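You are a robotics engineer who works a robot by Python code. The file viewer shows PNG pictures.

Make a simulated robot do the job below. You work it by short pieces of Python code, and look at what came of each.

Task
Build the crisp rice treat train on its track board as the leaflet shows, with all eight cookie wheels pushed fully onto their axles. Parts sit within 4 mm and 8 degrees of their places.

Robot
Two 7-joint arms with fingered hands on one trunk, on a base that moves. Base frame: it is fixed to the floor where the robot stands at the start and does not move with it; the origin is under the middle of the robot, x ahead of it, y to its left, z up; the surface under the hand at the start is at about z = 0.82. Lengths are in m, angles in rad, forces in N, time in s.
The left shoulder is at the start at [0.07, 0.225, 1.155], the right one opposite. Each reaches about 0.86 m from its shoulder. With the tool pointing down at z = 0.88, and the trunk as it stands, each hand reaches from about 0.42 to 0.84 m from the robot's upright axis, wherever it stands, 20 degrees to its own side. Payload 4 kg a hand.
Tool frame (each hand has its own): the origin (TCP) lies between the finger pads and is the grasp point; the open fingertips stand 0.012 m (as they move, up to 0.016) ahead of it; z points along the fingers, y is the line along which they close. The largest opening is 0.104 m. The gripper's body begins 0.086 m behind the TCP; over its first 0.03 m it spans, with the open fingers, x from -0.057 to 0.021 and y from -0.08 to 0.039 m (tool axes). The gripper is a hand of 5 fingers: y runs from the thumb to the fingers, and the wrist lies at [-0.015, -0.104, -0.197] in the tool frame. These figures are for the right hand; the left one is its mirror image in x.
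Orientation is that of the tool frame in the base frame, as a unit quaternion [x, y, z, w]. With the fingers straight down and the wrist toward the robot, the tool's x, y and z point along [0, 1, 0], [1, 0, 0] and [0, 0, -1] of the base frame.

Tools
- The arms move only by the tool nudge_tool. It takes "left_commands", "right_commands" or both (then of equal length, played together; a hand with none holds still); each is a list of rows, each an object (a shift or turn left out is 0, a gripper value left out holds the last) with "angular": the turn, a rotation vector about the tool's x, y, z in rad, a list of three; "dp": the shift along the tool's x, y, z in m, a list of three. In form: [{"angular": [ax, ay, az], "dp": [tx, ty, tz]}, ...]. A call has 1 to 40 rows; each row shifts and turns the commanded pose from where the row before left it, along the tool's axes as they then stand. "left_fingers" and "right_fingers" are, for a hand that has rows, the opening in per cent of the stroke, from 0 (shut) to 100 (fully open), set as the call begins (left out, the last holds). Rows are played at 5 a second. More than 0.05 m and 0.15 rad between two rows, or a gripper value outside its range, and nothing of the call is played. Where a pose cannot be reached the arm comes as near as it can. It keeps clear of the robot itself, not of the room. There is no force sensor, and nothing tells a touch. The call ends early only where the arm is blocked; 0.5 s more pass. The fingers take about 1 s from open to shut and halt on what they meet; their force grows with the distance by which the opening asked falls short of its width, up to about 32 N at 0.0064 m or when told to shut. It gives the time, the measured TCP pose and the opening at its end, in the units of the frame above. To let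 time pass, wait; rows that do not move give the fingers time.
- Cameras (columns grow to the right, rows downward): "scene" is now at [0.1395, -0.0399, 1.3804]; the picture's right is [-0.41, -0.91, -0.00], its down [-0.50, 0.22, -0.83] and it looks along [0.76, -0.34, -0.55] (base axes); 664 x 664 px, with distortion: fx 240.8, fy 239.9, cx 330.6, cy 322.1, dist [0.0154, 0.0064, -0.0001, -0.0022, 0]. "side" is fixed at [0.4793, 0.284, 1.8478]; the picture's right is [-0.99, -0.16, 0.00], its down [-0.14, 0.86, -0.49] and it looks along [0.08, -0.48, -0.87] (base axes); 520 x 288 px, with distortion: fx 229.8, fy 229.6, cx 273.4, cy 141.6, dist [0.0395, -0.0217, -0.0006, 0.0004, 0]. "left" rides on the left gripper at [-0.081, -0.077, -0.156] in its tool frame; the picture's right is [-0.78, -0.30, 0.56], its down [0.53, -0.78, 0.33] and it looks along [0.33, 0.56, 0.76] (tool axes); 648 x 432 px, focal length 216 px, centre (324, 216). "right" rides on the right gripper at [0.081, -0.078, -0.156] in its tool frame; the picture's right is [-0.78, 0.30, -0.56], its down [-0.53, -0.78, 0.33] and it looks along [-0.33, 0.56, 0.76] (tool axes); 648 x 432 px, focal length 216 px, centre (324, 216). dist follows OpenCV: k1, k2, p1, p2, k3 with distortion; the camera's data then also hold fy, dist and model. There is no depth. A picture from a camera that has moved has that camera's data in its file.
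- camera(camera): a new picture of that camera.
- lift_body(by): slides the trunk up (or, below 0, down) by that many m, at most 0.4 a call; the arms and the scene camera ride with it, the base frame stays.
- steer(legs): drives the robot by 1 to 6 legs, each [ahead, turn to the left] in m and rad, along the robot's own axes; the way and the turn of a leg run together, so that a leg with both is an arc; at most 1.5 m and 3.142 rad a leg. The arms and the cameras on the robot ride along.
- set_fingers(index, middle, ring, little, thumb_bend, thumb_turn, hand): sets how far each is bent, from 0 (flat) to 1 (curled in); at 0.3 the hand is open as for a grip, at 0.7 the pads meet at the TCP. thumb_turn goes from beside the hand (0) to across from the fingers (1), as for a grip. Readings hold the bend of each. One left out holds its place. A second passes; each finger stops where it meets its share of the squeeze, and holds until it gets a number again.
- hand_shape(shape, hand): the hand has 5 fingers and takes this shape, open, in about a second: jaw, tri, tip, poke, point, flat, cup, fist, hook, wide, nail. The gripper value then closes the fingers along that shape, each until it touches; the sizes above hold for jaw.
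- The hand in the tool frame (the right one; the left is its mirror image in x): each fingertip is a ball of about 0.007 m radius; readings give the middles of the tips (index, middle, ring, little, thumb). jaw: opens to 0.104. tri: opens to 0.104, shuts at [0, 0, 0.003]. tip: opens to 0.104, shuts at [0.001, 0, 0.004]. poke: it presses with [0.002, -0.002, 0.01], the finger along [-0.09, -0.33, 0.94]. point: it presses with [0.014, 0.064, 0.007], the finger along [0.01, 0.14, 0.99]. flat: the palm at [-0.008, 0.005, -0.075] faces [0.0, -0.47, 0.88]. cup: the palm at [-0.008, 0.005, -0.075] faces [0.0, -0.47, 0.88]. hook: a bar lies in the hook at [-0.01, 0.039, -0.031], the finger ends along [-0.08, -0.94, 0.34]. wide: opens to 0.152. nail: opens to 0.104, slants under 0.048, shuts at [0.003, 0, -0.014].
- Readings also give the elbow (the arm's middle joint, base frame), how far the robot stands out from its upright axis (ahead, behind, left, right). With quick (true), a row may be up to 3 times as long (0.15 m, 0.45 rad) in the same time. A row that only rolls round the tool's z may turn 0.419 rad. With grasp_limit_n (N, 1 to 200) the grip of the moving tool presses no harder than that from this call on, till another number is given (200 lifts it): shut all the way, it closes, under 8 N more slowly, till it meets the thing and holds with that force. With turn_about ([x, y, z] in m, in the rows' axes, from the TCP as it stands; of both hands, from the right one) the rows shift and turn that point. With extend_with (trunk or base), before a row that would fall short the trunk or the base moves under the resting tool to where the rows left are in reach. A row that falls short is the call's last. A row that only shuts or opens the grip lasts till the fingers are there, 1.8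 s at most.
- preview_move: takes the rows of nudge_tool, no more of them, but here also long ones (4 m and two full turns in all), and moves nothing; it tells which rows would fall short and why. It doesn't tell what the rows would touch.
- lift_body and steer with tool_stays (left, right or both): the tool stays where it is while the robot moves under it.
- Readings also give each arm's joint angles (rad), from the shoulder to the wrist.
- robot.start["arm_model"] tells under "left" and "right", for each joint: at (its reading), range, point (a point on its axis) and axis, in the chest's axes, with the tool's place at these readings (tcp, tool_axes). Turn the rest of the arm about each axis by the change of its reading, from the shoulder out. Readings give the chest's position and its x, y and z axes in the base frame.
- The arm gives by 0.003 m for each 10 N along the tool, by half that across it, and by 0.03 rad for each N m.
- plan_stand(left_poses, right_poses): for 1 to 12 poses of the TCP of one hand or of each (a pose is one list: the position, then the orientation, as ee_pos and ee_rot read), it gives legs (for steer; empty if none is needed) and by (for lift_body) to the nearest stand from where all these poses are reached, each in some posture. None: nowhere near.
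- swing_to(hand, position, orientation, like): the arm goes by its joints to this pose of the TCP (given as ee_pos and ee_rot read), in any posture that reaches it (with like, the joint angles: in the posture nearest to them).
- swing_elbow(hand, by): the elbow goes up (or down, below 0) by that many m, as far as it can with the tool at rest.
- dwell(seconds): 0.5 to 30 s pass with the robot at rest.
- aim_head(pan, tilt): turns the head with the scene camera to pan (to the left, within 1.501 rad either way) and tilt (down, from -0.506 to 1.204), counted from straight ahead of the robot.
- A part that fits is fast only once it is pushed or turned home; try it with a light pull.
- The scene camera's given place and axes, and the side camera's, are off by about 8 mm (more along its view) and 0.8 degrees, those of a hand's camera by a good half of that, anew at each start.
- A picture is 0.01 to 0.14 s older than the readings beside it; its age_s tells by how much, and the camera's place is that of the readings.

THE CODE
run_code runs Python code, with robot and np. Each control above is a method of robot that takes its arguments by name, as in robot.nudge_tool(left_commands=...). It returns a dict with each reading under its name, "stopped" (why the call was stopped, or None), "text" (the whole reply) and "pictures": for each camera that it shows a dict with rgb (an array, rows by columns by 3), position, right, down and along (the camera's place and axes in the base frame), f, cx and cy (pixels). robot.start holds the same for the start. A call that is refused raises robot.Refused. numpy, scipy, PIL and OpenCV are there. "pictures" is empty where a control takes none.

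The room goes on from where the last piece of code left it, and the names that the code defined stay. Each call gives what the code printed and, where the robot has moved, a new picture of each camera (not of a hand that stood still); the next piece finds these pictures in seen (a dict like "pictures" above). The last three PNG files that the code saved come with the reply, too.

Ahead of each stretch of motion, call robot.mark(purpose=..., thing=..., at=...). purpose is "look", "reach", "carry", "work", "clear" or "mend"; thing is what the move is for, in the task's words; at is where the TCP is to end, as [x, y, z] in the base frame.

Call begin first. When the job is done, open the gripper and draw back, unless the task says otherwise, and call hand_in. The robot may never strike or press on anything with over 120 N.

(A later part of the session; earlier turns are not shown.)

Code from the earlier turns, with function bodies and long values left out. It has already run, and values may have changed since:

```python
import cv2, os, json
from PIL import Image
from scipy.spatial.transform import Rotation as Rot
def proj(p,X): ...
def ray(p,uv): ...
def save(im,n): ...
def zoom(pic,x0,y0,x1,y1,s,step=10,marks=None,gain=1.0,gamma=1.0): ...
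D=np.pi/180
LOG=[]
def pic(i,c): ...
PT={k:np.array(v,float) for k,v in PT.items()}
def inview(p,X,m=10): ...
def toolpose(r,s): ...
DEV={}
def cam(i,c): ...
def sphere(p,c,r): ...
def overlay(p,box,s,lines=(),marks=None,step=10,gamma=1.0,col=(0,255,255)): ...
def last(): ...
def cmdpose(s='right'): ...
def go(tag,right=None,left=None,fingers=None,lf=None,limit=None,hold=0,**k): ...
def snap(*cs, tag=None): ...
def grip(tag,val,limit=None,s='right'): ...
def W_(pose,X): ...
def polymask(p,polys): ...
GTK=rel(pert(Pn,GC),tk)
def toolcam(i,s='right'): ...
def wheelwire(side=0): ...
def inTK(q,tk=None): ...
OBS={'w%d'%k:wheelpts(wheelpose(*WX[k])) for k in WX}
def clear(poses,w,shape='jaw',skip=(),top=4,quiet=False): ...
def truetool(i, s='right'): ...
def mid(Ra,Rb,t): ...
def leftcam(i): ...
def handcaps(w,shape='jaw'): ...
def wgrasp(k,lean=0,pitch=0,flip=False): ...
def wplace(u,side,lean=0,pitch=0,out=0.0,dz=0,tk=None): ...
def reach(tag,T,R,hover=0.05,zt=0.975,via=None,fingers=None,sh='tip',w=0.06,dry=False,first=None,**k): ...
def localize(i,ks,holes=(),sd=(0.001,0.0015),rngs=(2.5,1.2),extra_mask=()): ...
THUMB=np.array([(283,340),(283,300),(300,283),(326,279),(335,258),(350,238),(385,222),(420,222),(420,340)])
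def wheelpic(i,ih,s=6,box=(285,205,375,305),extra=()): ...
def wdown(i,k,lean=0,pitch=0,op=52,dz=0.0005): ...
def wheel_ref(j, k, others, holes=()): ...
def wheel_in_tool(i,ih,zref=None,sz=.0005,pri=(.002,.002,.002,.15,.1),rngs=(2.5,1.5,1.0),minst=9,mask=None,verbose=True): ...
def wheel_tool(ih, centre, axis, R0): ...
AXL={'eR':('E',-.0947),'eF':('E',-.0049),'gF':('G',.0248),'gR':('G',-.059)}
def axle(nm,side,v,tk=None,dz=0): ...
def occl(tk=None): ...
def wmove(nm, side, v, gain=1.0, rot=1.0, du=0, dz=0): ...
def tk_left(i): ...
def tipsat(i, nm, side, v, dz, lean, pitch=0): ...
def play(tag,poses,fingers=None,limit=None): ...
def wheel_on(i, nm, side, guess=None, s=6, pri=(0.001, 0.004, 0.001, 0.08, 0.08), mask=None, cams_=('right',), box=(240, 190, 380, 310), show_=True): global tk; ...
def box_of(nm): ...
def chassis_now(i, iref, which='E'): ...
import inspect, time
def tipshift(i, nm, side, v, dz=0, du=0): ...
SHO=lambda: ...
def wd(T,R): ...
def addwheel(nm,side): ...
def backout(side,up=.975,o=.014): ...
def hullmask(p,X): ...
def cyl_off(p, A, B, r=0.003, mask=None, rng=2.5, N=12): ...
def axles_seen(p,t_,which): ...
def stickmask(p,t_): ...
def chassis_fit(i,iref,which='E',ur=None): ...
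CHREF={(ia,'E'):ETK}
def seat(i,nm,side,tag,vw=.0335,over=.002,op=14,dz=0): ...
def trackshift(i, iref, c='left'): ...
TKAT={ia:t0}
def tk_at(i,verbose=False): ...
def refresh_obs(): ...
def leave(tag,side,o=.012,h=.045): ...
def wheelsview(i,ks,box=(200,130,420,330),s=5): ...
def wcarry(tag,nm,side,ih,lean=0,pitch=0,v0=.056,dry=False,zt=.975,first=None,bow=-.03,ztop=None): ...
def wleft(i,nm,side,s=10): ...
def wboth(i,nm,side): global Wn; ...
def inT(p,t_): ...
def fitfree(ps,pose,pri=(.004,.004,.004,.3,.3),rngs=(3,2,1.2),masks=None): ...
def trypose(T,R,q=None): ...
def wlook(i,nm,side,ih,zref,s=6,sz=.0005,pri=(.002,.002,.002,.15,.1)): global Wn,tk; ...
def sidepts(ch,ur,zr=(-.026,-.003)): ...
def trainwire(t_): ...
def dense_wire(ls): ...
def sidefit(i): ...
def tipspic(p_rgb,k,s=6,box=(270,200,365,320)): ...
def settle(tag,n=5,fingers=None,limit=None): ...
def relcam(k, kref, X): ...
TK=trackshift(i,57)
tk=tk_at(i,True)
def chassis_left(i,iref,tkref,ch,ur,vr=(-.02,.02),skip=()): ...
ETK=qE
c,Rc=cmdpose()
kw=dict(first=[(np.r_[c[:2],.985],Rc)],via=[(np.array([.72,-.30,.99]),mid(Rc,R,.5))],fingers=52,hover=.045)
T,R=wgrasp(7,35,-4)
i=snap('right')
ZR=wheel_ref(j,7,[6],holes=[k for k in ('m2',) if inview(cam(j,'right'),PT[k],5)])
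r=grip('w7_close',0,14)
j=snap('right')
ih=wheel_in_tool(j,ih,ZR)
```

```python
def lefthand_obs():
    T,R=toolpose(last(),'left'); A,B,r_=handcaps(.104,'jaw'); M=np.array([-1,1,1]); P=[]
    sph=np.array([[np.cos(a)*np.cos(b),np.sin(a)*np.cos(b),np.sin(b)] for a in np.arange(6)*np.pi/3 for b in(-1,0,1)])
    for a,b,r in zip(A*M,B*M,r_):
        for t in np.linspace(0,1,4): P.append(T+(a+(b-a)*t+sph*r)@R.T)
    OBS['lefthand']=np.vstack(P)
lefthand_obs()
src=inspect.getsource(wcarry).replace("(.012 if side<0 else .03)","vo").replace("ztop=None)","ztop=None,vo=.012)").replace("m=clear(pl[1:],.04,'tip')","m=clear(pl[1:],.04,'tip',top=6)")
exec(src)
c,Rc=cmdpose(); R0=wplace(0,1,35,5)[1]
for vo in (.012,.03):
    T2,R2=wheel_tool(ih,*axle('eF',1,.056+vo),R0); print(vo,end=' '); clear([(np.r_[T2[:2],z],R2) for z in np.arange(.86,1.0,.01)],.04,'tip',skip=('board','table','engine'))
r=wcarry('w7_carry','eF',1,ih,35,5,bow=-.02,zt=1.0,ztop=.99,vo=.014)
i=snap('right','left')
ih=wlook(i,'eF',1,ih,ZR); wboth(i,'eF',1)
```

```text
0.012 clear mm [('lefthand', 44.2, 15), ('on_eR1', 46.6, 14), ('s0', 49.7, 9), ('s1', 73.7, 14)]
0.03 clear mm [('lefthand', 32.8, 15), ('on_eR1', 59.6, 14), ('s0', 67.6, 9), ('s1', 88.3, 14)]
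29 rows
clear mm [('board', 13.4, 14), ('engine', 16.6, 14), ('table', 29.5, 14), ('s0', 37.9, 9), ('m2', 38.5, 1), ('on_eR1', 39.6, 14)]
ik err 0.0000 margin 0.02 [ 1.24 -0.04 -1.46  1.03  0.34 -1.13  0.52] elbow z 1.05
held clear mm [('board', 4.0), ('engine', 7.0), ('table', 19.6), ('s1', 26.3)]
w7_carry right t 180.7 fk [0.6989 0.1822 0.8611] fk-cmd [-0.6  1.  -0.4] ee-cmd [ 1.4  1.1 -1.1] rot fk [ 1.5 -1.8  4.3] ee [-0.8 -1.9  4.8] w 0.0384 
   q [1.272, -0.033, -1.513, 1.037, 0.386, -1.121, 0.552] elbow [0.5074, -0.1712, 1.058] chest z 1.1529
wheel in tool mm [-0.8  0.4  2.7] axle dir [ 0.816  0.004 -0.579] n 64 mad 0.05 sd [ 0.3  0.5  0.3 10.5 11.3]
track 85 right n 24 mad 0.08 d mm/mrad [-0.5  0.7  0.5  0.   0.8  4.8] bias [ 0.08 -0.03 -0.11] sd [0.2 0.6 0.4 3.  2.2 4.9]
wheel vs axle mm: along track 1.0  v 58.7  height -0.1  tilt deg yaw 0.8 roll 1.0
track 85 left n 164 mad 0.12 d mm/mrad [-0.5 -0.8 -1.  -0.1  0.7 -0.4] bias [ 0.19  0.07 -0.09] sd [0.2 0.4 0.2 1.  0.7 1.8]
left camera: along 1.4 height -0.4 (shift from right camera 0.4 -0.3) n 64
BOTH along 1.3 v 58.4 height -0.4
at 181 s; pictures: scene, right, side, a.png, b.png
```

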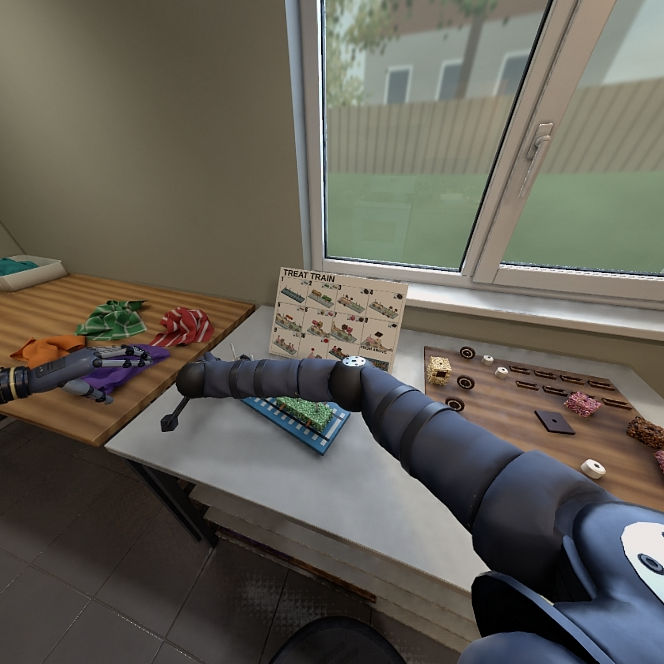

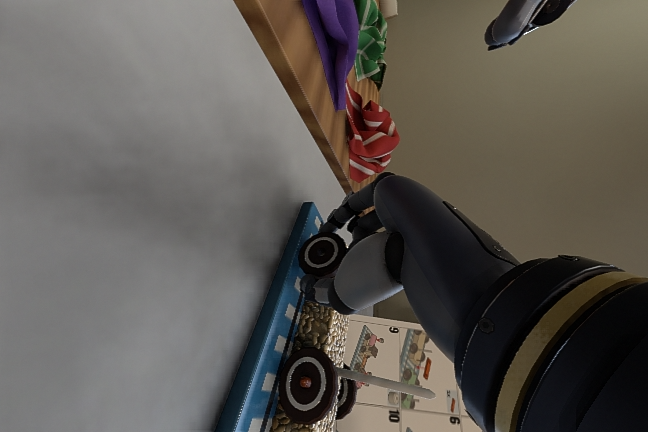

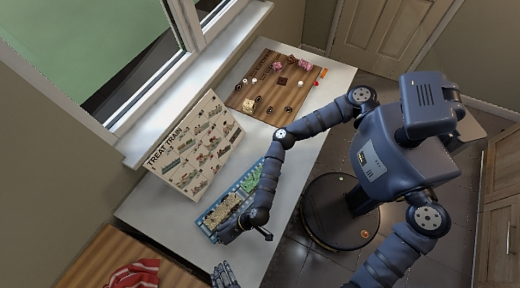

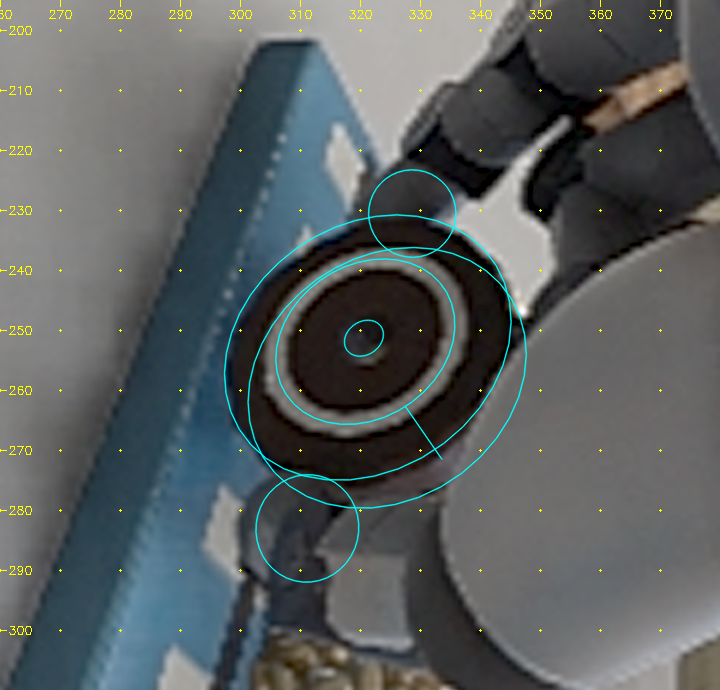

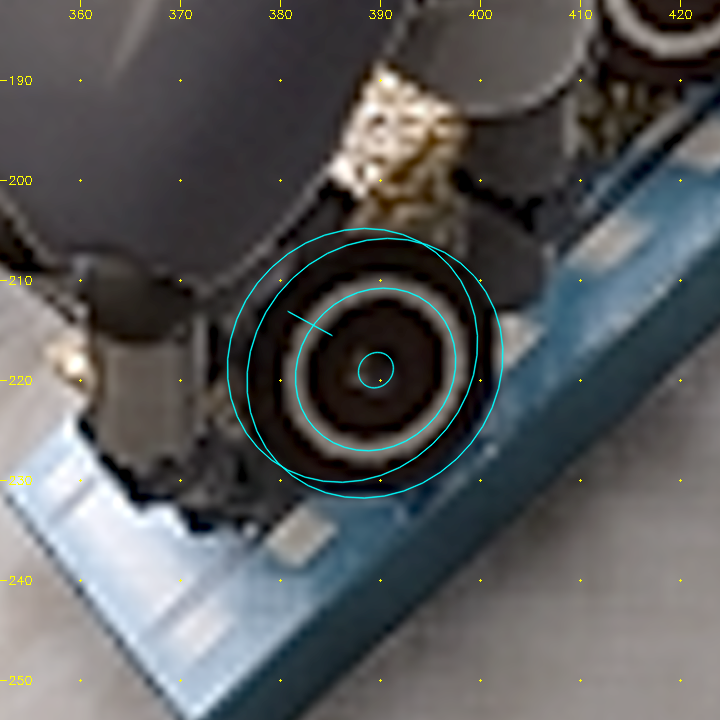

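```python
T,R=wmove('eF',1,.050,du=.0002,dz=-.0002,rot=.5)
r=go('w7_align',right=[(T,R)],v=0.025,nmin=2)
i=snap('right','left'); ih=wlook(i,'eF',1,ih,ZR); wboth(i,'eF',1)
```

```text
w7_align right t 181.8 fk [0.7069 0.1771 0.861 ] fk-cmd [ 0.6  1.1 -0.6] ee-cmd [ 1.1  0.4 -2.5] rot fk [ 6.   7.5 -4.1] ee [ 7.1  8.4 -3.3] w 0.0378 
   q [1.272, -0.019, -1.506, 1.033, 0.391, -1.108, 0.539] elbow [0.5097, -0.177, 1.0603] chest z 1.1529
wheel in tool mm [-1.   0.3  2.9] axle dir [ 0.817 -0.011 -0.577] n 64 mad 0.06 sd [ 0.3  0.5  0.3 10.6 11.5]
track 86 right n 34 mad 0.04 d mm/mrad [-0.9  0.1 -0.1  0.2 -0.3  3.6] bias [ 0.14 -0.15  0.01] sd [0.2 0.6 0.3 3.  1.9 3.8]
wheel vs axle mm: along track 1.1  v 49.7  height 0.2  tilt deg yaw -0.1 roll 0.9
track 86 left n 165 mad 0.11 d mm/mrad [-0.5 -0.7 -0.6 -0.   0.3 -0.7] bias [ 0.21  0.09 -0.07] sd [0.2 0.4 0.2 1.  0.7 1.7]
left camera: along 1.3 height -0.0 (shift from right camera 0.2 -0.2) n 64
BOTH along 1.2 v 49.6 height 0.1
at 182 s; pictures: scene, right, side, a.png, b.png
```

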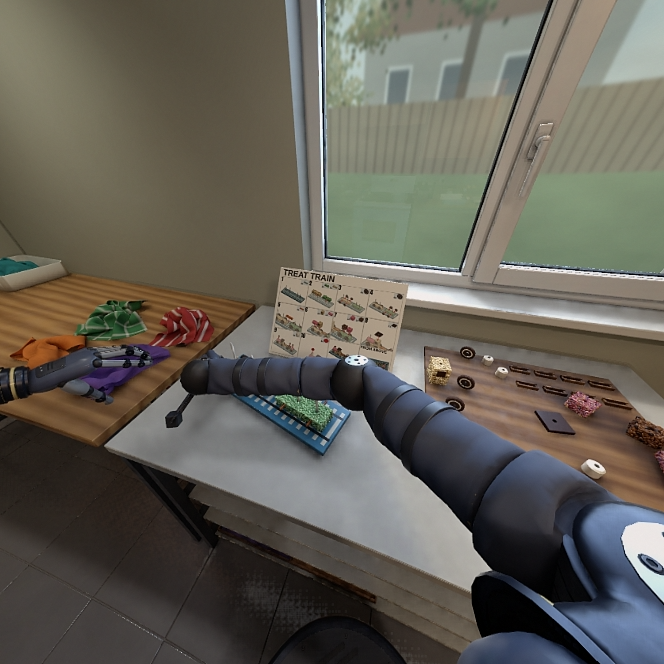

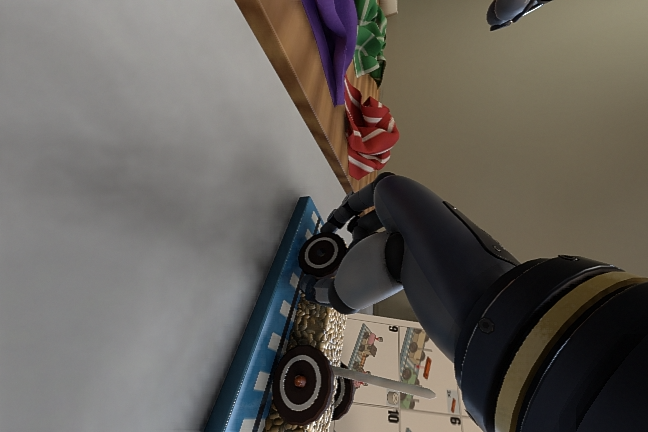

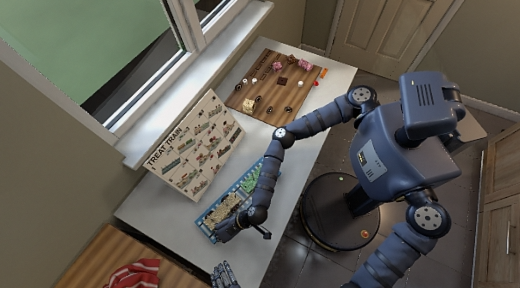

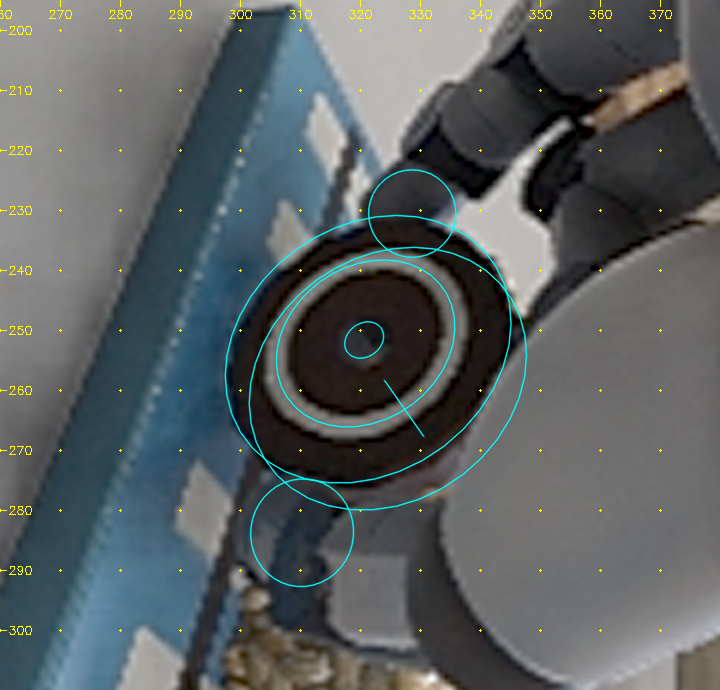

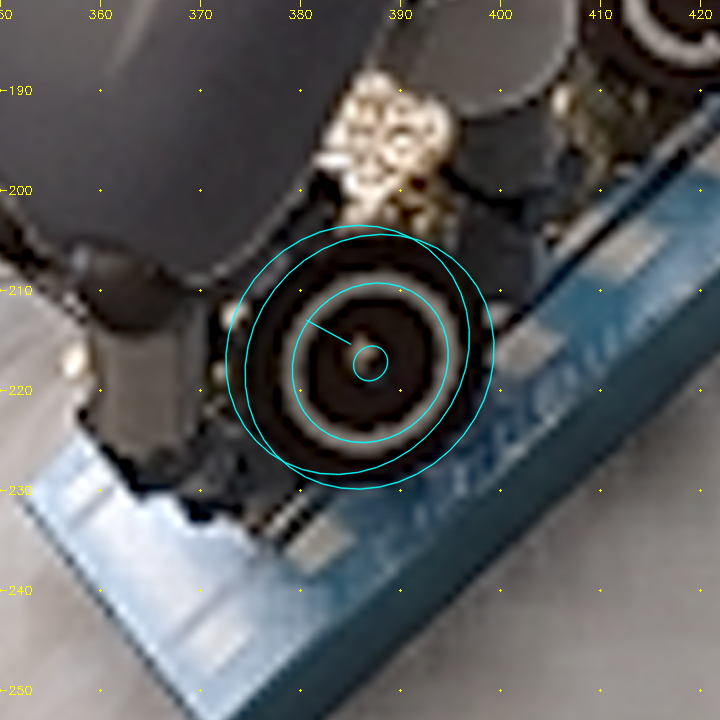

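```python
T1,R=wmove('eF',1,.0475,du=.0001,dz=-.0003,rot=.3); T,R=wmove('eF',1,.0308,du=.0003,dz=-.0003,rot=.3)
robot.mark(purpose='work',thing='cookie wheel (push onto axle)',at=T.tolist())
r=go('w7_on',right=[(T1,R),(T,R)],v=0.018,nmin=2,blend=.0005,ease=1)
i=snap('right','left'); ih=wlook(i,'eF',1,ih,ZR); wboth(i,'eF',1); trackshift(i,81); print(r['chest position'])
qE=chassis_left(i,81,TK,ETK,(-.14,-.05),skip=[(-.122,-.068)])
```

```text
w7_on right t 183.7 fk [0.7209 0.1688 0.8611] fk-cmd [-0.4  2.8 -0.2] ee-cmd [ 1.5  2.2 -1.9] rot fk [-1.2  1.9 -2.3] ee [-1.8  2.9 -3.9] w 0.0381 
   q [1.274, 0.0, -1.503, 1.019, 0.394, -1.084, 0.513] elbow [0.511, -0.1813, 1.057] chest z 1.1529
wheel in tool mm [-0.8  0.2  2.7] axle dir [ 0.814  0.018 -0.58 ] n 64 mad 0.05 sd [ 0.3  0.6  0.3 10.5 11.3]
track 87 right n 58 mad 0.04 d mm/mrad [-0.4  0.4  0.5  0.1 -0.   5.6] bias [ 0.14  0.04 -0.16] sd [0.1 0.5 0.3 2.9 1.7 3.1]
wheel vs axle mm: along track 0.7  v 33.1  height -0.2  tilt deg yaw 1.6 roll 0.5
track 87 left n 194 mad 0.11 d mm/mrad [-0.2 -0.8 -0.7 -0.   0.2 -0.2] bias [ 0.17  0.04 -0.08] sd [0.2 0.3 0.2 1.  0.7 1.6]
left camera: along 0.6 height -0.0 (shift from right camera -0.1 0.2) n 64
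BOTH along 0.7 v 33.1 height -0.1
board du -0.0 dv -0.1 mm yaw 0.00 deg ncc 0.94
[0.077, -0.1488, 1.1529]
87 ncc 0.69 chassis [ 0.1508 -0.0006  0.0301] ypr [0.85 0.   0.  ]
at 184 s; pictures: scene, right, side, a.png, b.png
```

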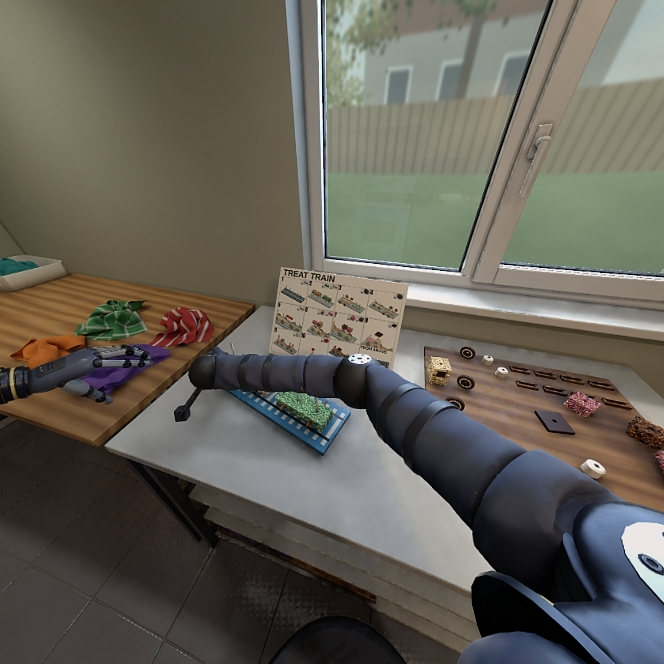

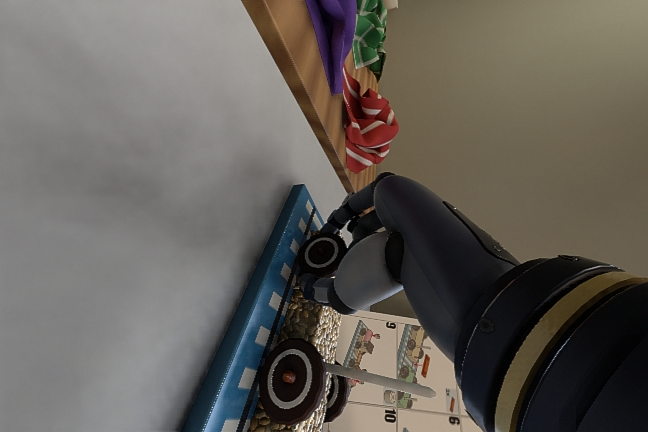

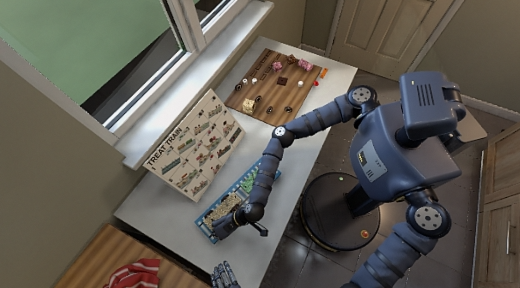

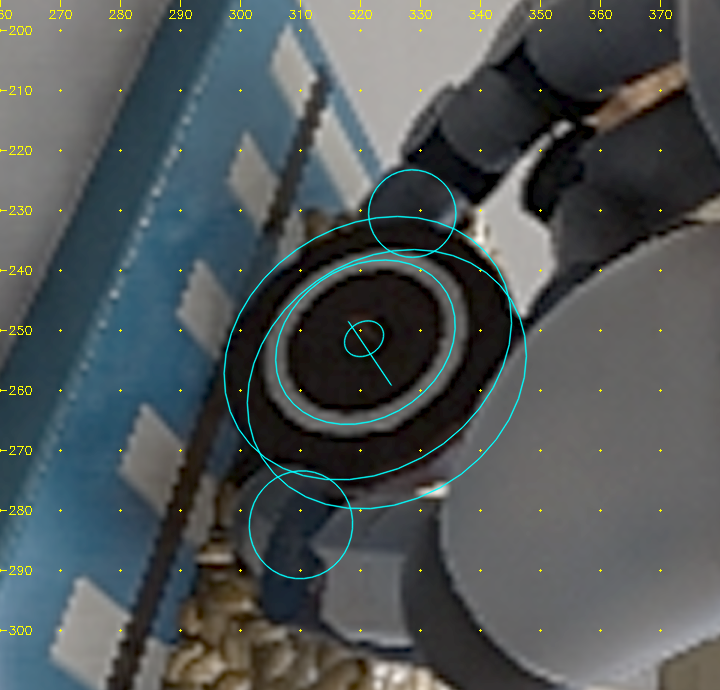

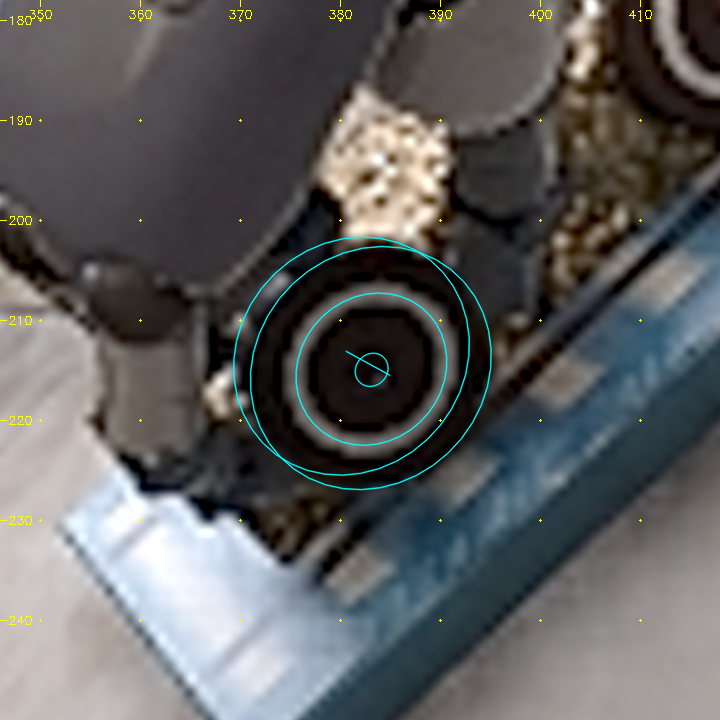

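```python
ETK=qE
for a_ in (('eR',-1),('eF',-1),('eR',1)): addwheel(*a_)
def release(tag,op=62,n=9):
    r=settle(tag+'_open',n,fingers=op); i=snap('right'); ims=[tipspic(pic(i,'right')['rgb'],i,s=5)]
    for k in range(3):
        tp=np.array(r['right_fingertips'])[[0,4],1]
        if abs(r['right_width']-op*.00104)<.003 and abs(tp[0]-tp[1]-.0155-op*.00104)<.004: break
        r=settle(tag+'_wait',4); i=snap('right'); ims.append(tipspic(pic(i,'right')['rgb'],i,s=5))
    save(np.hstack(ims),'a.png'); return snap('right','left')
i=release('w7')
def wheel2(i,nm,side,guess,show_=True):
    # near wheel on its axle from both hand cameras, in the chassis frame
    global tk
    tk=tk_at(i); DEV.pop((i,'left'),None); tl=tk_left(i); ch=ETK if AXL[nm][0]=='E' else GTK; prT,plT=inT(cam(i,'right'),inTK(ch,tk)),inT(cam(i,'left'),inTK(ch,tl)); pc=toolcam(i)
    m=polymask(prT,[THUMB]+[cv2.convexHull(proj(pc,sphere(pc,c,.0095)).astype(np.float32)).reshape(-1,2) for c in np.array(LOG[i]['right_fingertips'])[[0,4]]])
    q=fitfree([prT,plT],(np.array([AXL[nm][1],side*guess,-.0063]),np.eye(3)),pri=(.0015,.005,.001,.1,.1),masks=[m,None])
    if show_:
        wire=[W_(q,l) for l in wheelwire(1)]; ims=[]
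        for p,h in ((prT,45),(plT,27)): u,v=proj(p,q[0])[0].round(); ims.append(overlay(p,(u-h,v-h,u+h,v+h),270/h,wire,gamma=.55))
        save(np.hstack(ims),'b.png')
    return q
q=wheel2(i,'eF',1,.035)
```

```text
w7_open t 187.2 w 0.0632 tips [[-0.0004, 0.0385, 0.0036], [-0.0005, -0.0384, 0.0022]] [0.45, 0.93, 0.95, 0.96, 0.46, 1.0]
track 88 left n 183 mad 0.11 d mm/mrad [ 0.  -0.6 -0.6 -0.  -0.1  0.7] bias [ 0.17  0.04 -0.07] sd [0.2 0.4 0.2 1.  0.7 1.7]
centre [-4.5 34.8 -6.2] axis [ 0.033  0.999 -0.001] n [64, 64] mad [0.05, 0.03] sd [0.1 0.2 0.1 8.8 8.4]
at 188 s; pictures: scene, right, side, a.png, b.png
```

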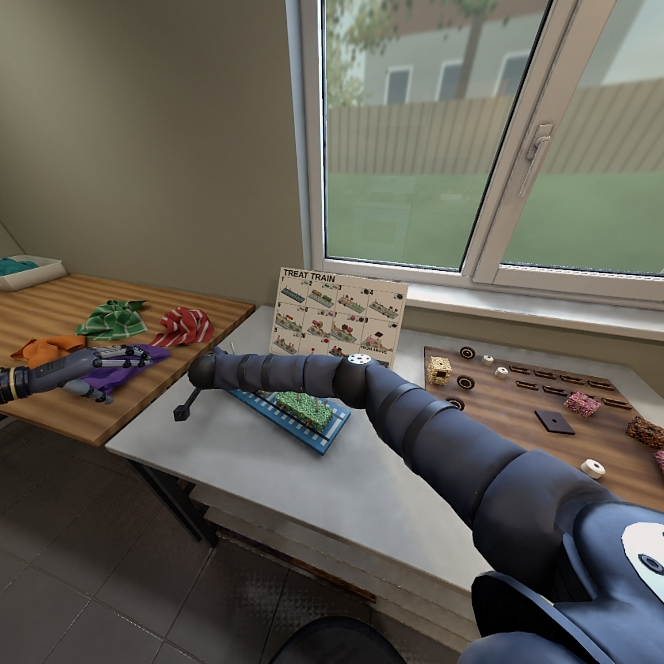

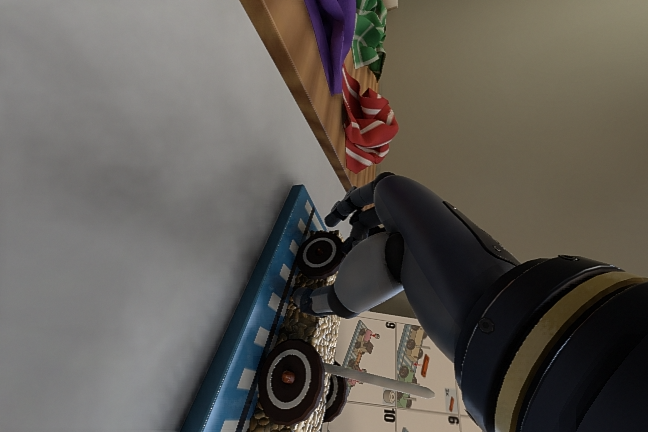

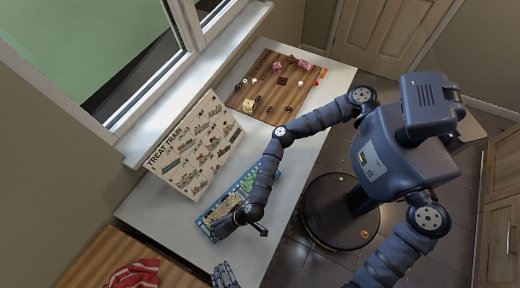

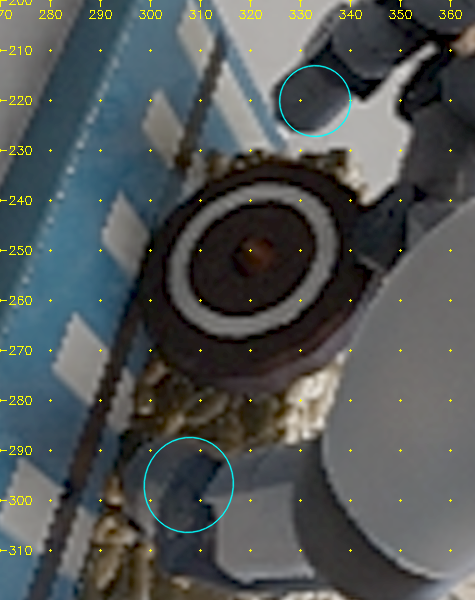

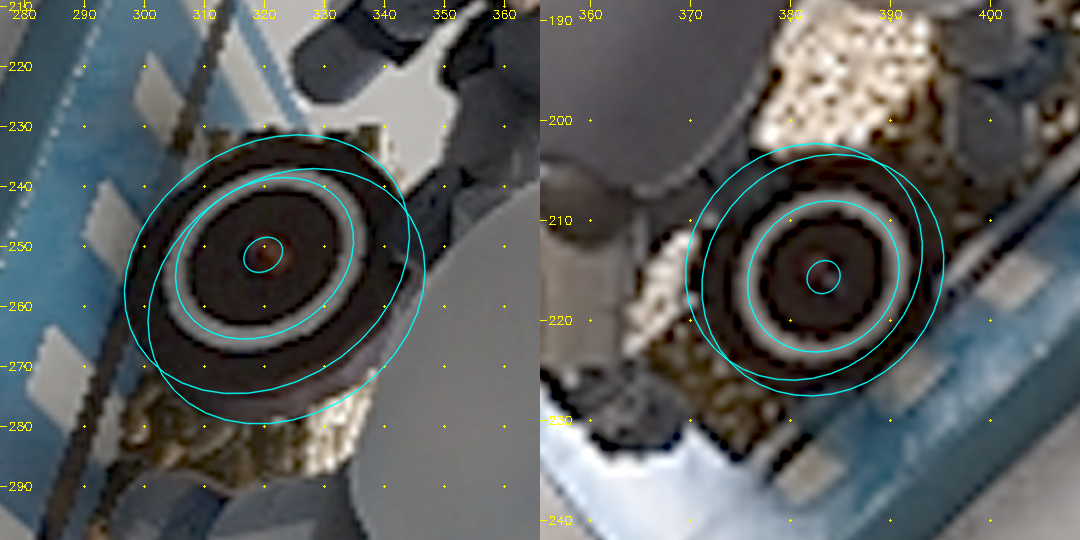

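```python
ims=[]
for k in (54,66,81,88):
    p=leftcam(k) if k not in(88,81) else cam(k,'left'); T,R=truetool(k); 
    if k in TKAT and k in (54,66): pass
    X=T+R@np.array([-.01,0,-.025]); u,v=proj(p,X)[0].round()
    marks=[T+np.array([[x,y,z] for z in np.arange(-.05,.001,.01)])@R.T for x,y in ((-.01,0),)]
    wire=[sphere(p,T+R@np.array(c),.007) for c in np.array(LOG[k]['right_fingertips'])[[0,1,4]]]+[sphere(p,c,.001) for c in marks[0]]
    ims.append(overlay(p,(u-22,v-22,u+22,v+22),9,wire,gamma=.5))
save(np.hstack(ims),'a.png')
p=toolcam(44)
for x in (-.002,-.004,-.006,-.01):
    r_=ray(p,np.array([346,246.]))[0]; t=(x-p['position'][0])/r_[0]; print(x,np.round(p['position']+t*r_,4))
p=toolcam(i); save(np.hstack([overlay(toolcam(k),(320,200,390,270),8,[sphere(toolcam(k),c,.007) for c in np.array(LOG[k]['right_fingertips'])[[1,2]]],gamma=.45) for k in (82,88,74)]),'b.png')
```

```text
-0.002 [-0.002   0.0007 -0.0292]
-0.004 [-0.004   0.0027 -0.0261]
-0.006 [-0.006   0.0046 -0.023 ]
-0.01 [-0.01    0.0085 -0.0168]
at 188 s; pictures: a.png, b.png
```

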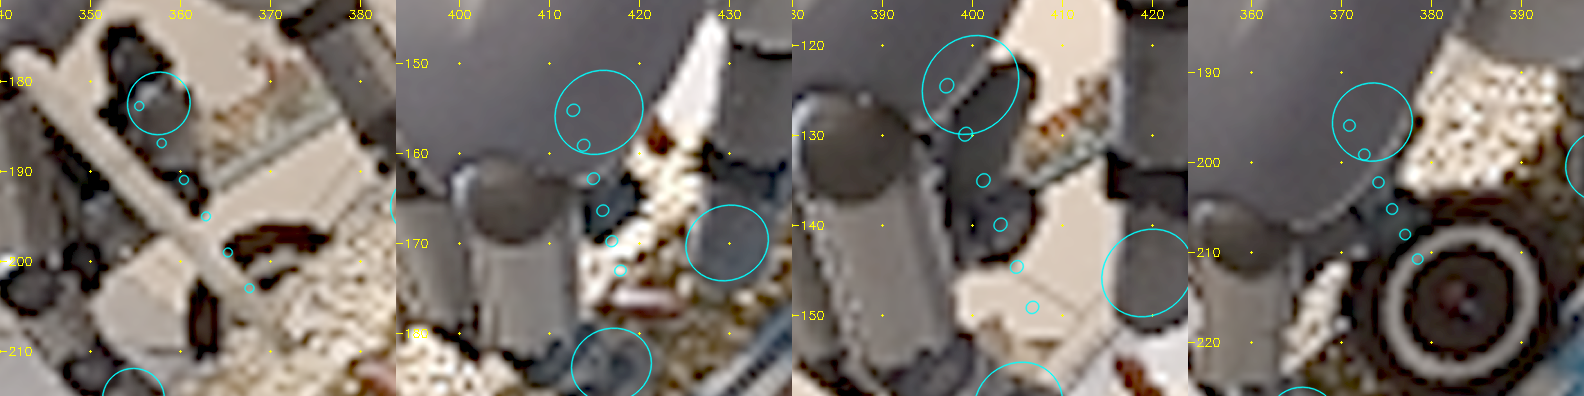

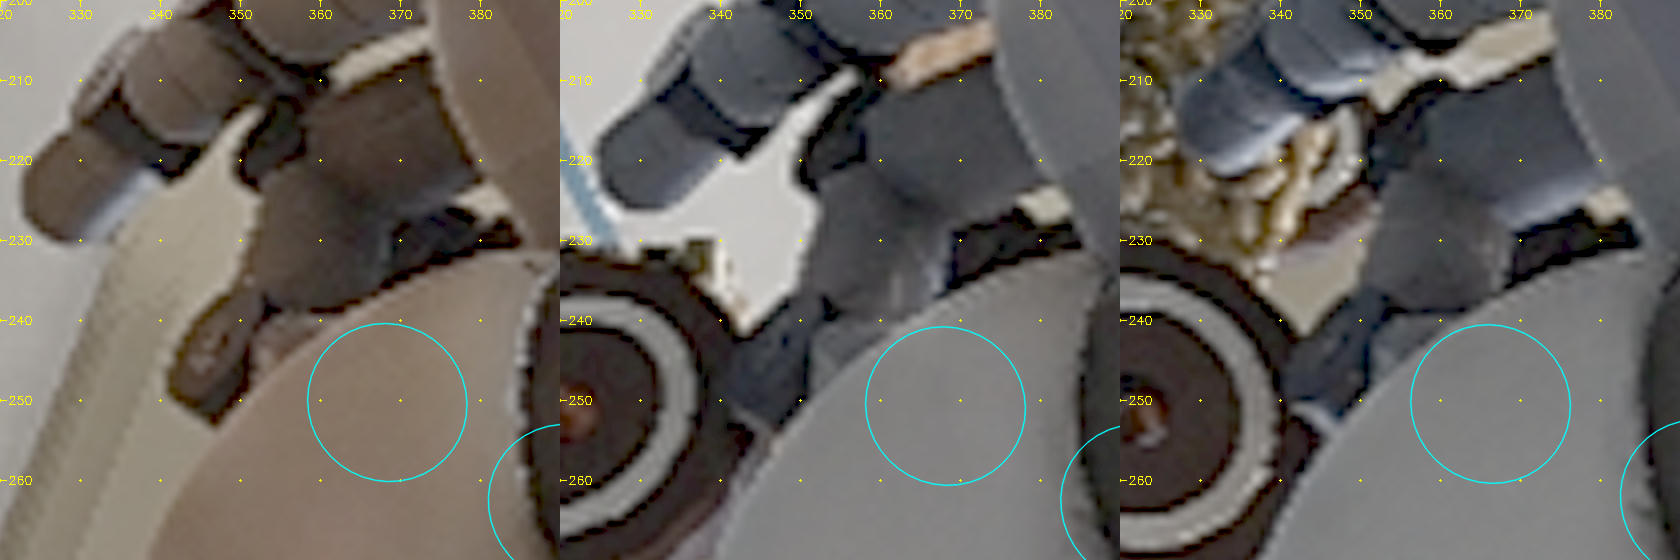

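```python
def tips_ch(i,nm):
    T,R=toolpose(LOG[i],'right'); ch=inTK(ETK if AXL[nm][0]=='E' else GTK,tk); return np.array([ch[1].T@(T+R@np.array(c)-ch[0]) for c in np.array(LOG[i]['right_fingertips'])[[0,4]]])
d1=tipshift(i,'eF',1,.0515,dz=-.0005); c,Rc=cmdpose(); print(TK[1].T@d1*1e3)
robot.mark(purpose='work',thing='cookie wheel (press home)',at=(c+tipshift(i,'eF',1,.041)).tolist())
r=go('w7_out',right=[(c+d1,Rc)],v=0.035,nmin=2)
i=snap('right','left'); q1=wheel2(i,'eF',1,.035); print(tips_ch(i,'eF'))
assert q1[0][1]<.037
r=settle('w7_tips',9,fingers=14); i=snap('right','left'); save(tipspic(pic(i,'right')['rgb'],i),'a.png')
```

```text
[-0.4576 16.3186  1.1533]
w7_out right t 190.2 fk [0.7112 0.1757 0.8605] fk-cmd [ 1.4  1.6 -1.9] ee-cmd [ 1.8  2.4 -1.4] rot fk [-0.7  1.2 -1.4] ee [ 0.   2.3 -2.9] w 0.0672 
   q [1.269, -0.019, -1.501, 1.03, 0.38, -1.11, 0.527] elbow [0.5116, -0.1747, 1.0561] chest z 1.1517
track 89 left n 164 mad 0.11 d mm/mrad [-0.4 -0.6 -0.5 -0.1  0.2 -0. ] bias [ 0.19  0.09 -0.07] sd [0.2 0.4 0.2 1.  0.7 1.7]
centre [-4.5 34.5 -6.4] axis [0.03  1.    0.001] n [49, 61] mad [0.06, 0.06] sd [ 0.1  0.2  0.1 15.6 10.2]
[[ 0.0334  0.0486 -0.0023]
 [-0.0438  0.0482 -0.009 ]]
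w7_tips t 195.3 w 0.0145 tips [[0.0006, 0.014, 0.0037], [0.0003, -0.016, 0.0023]] [0.64, 0.93, 0.95, 0.96, 0.64, 1.0]
at 196 s; pictures: scene, right, side, b.png, a.png
```

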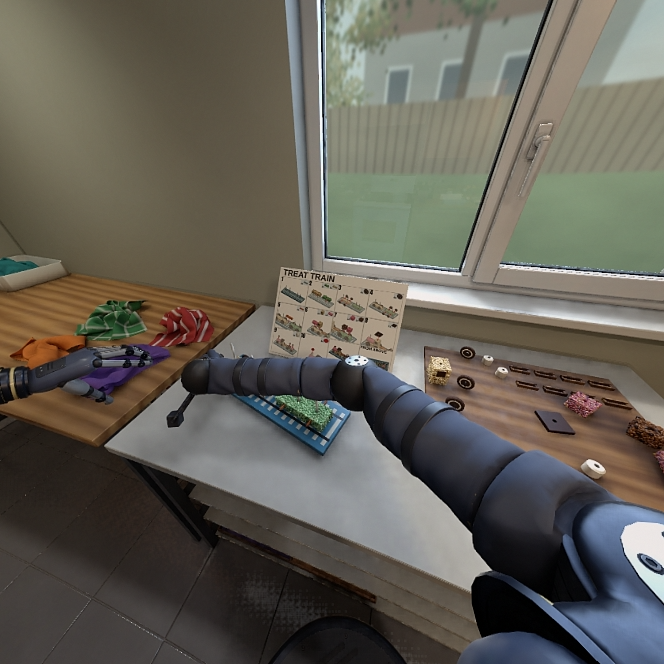

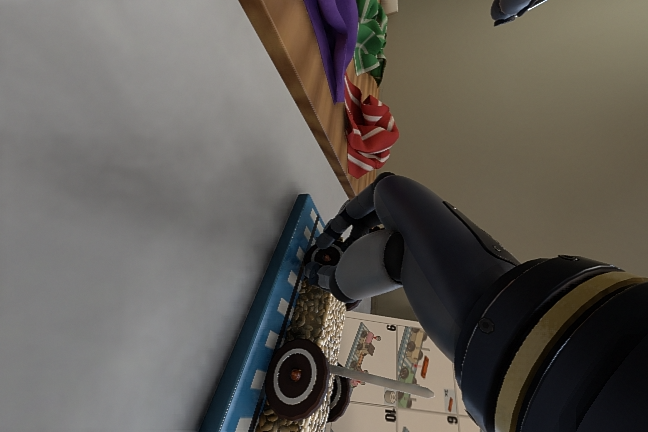

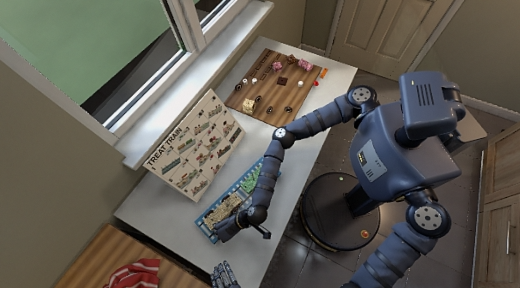

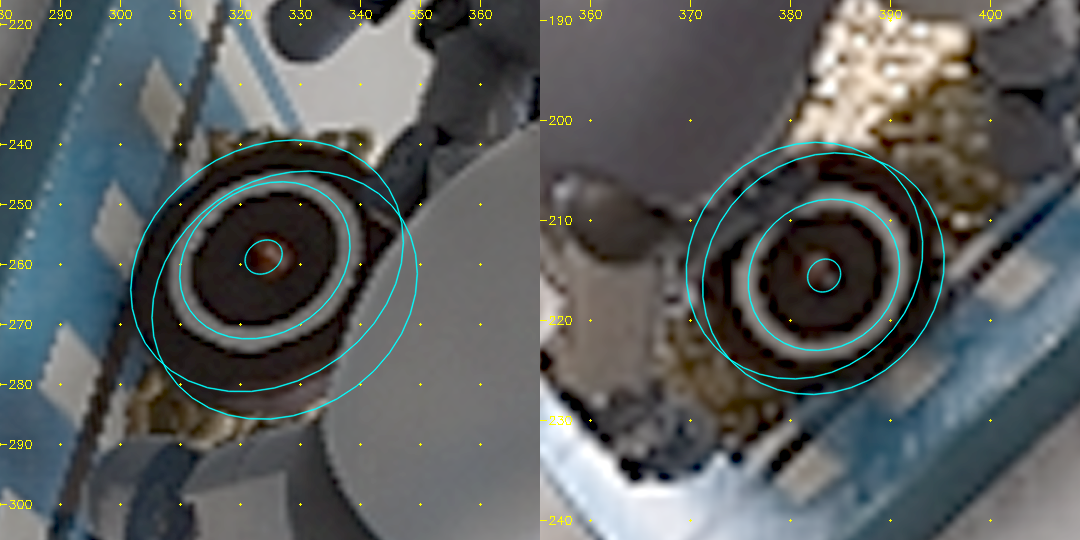

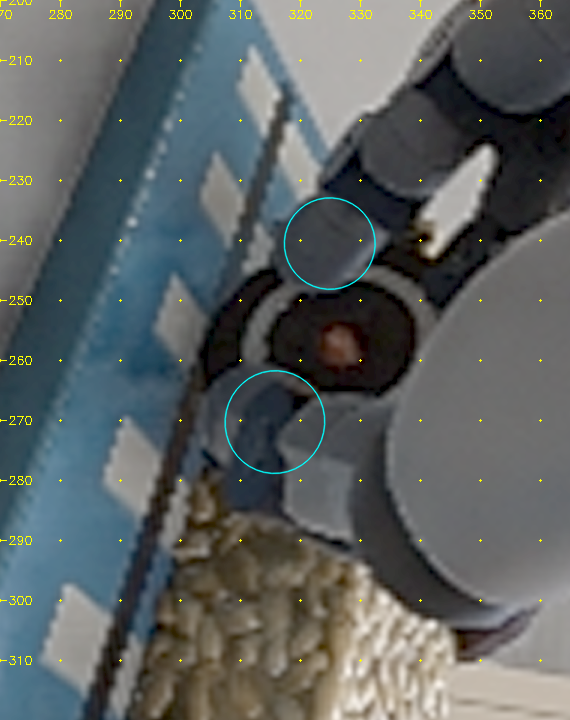

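```python
tk=tk_at(i); print(tips_ch(i,'eF')); trackshift(i,81)
c,Rc=cmdpose(); d2=tipshift(i,'eF',1,.039,dz=-.0007); print(TK[1].T@d2*1e3)
r=go('w7_seat',right=[(c+d2,Rc)],v=0.015,ease=1,nmin=4)
i=snap('right','left'); TKn=trackshift(i,81); tk=tk_at(i,True); print(tips_ch(i,'eF')); save(tipspic(pic(i,'right')['rgb'],i),'a.png')
```

```text
[[ 0.0086  0.0493 -0.0052]
 [-0.0214  0.0495 -0.0065]]
board du -0.1 dv -0.0 mm yaw 0.02 deg ncc 0.81
[ 0.5909 -9.4637  0.3919]
w7_seat right t 197.4 fk [0.7159 0.1719 0.8617] fk-cmd [-1.4  3.6 -1.1] ee-cmd [-1.4  3.6 -0.9] rot fk [2.3 3.3 0.3] ee [ 1.2  8.5 -1.1] w 0.0153 
   q [1.271, -0.009, -1.496, 1.028, 0.387, -1.098, 0.517] elbow [0.5119, -0.1789, 1.0573] chest z 1.1515
board du 0.1 dv -0.0 mm yaw 0.03 deg ncc 0.84
track 91 right n 53 mad 0.05 d mm/mrad [-0.1 -1.3 -0.2 -0.  -1.2  4.3] bias [ 0.13 -0.02 -0.14] sd [0.2 0.5 0.3 3.  1.8 3.4]
[[ 0.0087  0.0432 -0.0047]
 [-0.0212  0.0433 -0.006 ]]
at 197 s; pictures: scene, right, side, a.png
```

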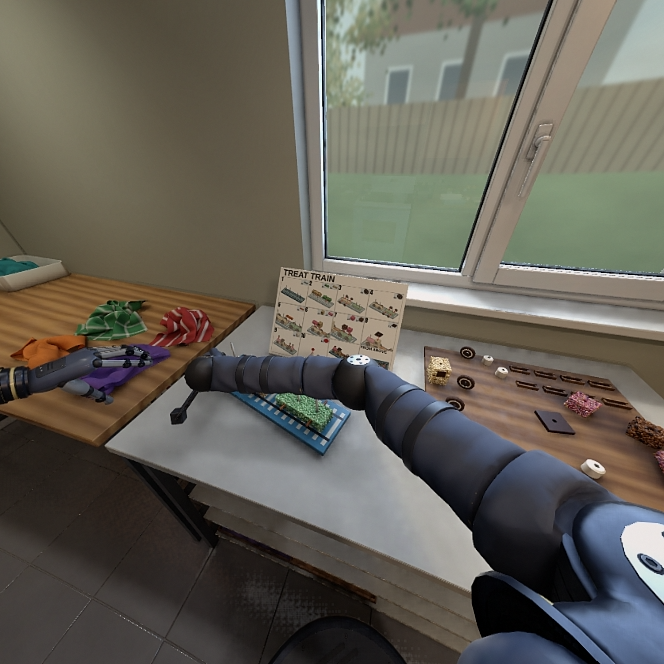

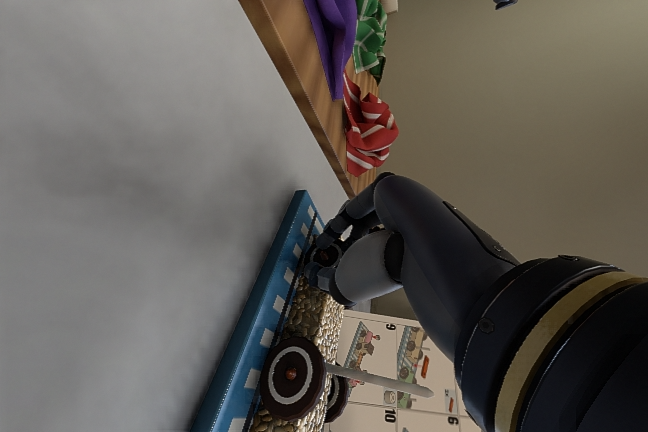

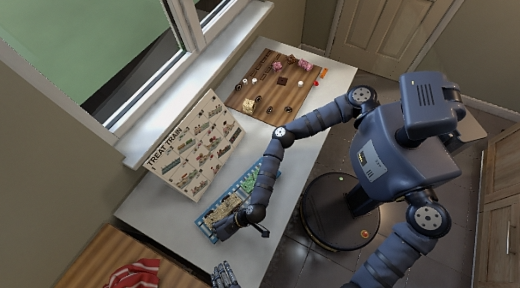

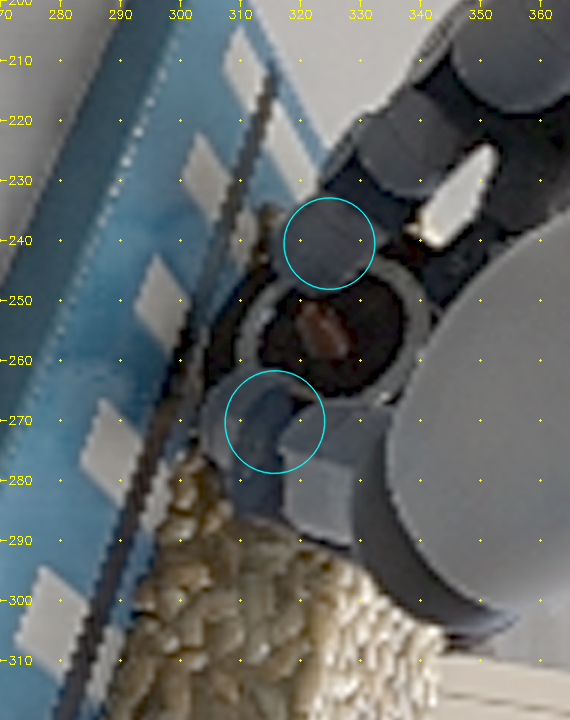

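```python
i=leave('w7_leave',1,o=.013,h=.055)
qE=chassis_left(i,81,TK,CHREF.get((81,'E'),(np.array([.1508,.001,.0301]),Rot.from_euler('z',1.9*D).as_matrix())),(-.14,.025),skip=[(-.122,-.068),(-.032,.022)])
ETK=qE
q=wheel2(i,'eR',1,.031); a=np.array(Image.open('b.png')) if 'Image' in globals() else None
q=wheel2(i,'eF',1,.031)
save(zoom(cam(i,'right'),220,200,360,432,4,gamma=.55),'a.png')
```

```text
w7_leave right t 198.8 fk [0.704  0.1806 0.9174] fk-cmd [ 2.4  0.6 -0.5] ee-cmd [ 2.2  1.5 -0.9] rot fk [-1.7  1.8 -2.1] ee [-1.8  2.9 -3.6] w 0.0145 
   q [1.347, -0.014, -1.459, 1.096, 0.447, -1.203, 0.483] elbow [0.5177, -0.1731, 1.0843] chest z 1.1546
92 ncc 0.82 chassis [ 0.1509 -0.0006  0.0301] ypr [-0.82  0.    0.  ]
track 92 left n 200 mad 0.11 d mm/mrad [-0.2 -0.4 -0.5 -0.   0.   0.6] bias [ 0.16  0.04 -0.05] sd [0.2 0.3 0.2 1.  0.7 1.6]
centre [-94.4  34.   -6.8] axis [0.038 0.999 0.018] n [64, 64] mad [0.08, 0.09] sd [0.1 0.2 0.2 7.4 9.8]
track 92 left n 200 mad 0.11 d mm/mrad [-0.2 -0.4 -0.5 -0.   0.   0.6] bias [ 0.16  0.04 -0.05] sd [0.2 0.3 0.2 1.  0.7 1.6]
centre [-4.4 31.9 -6.8] axis [0.014 1.    0.012] n [64, 64] mad [0.07, 0.06] sd [ 0.1  0.2  0.2  9.4 10.3]
at 199 s; pictures: scene, right, side, b.png, a.png
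```

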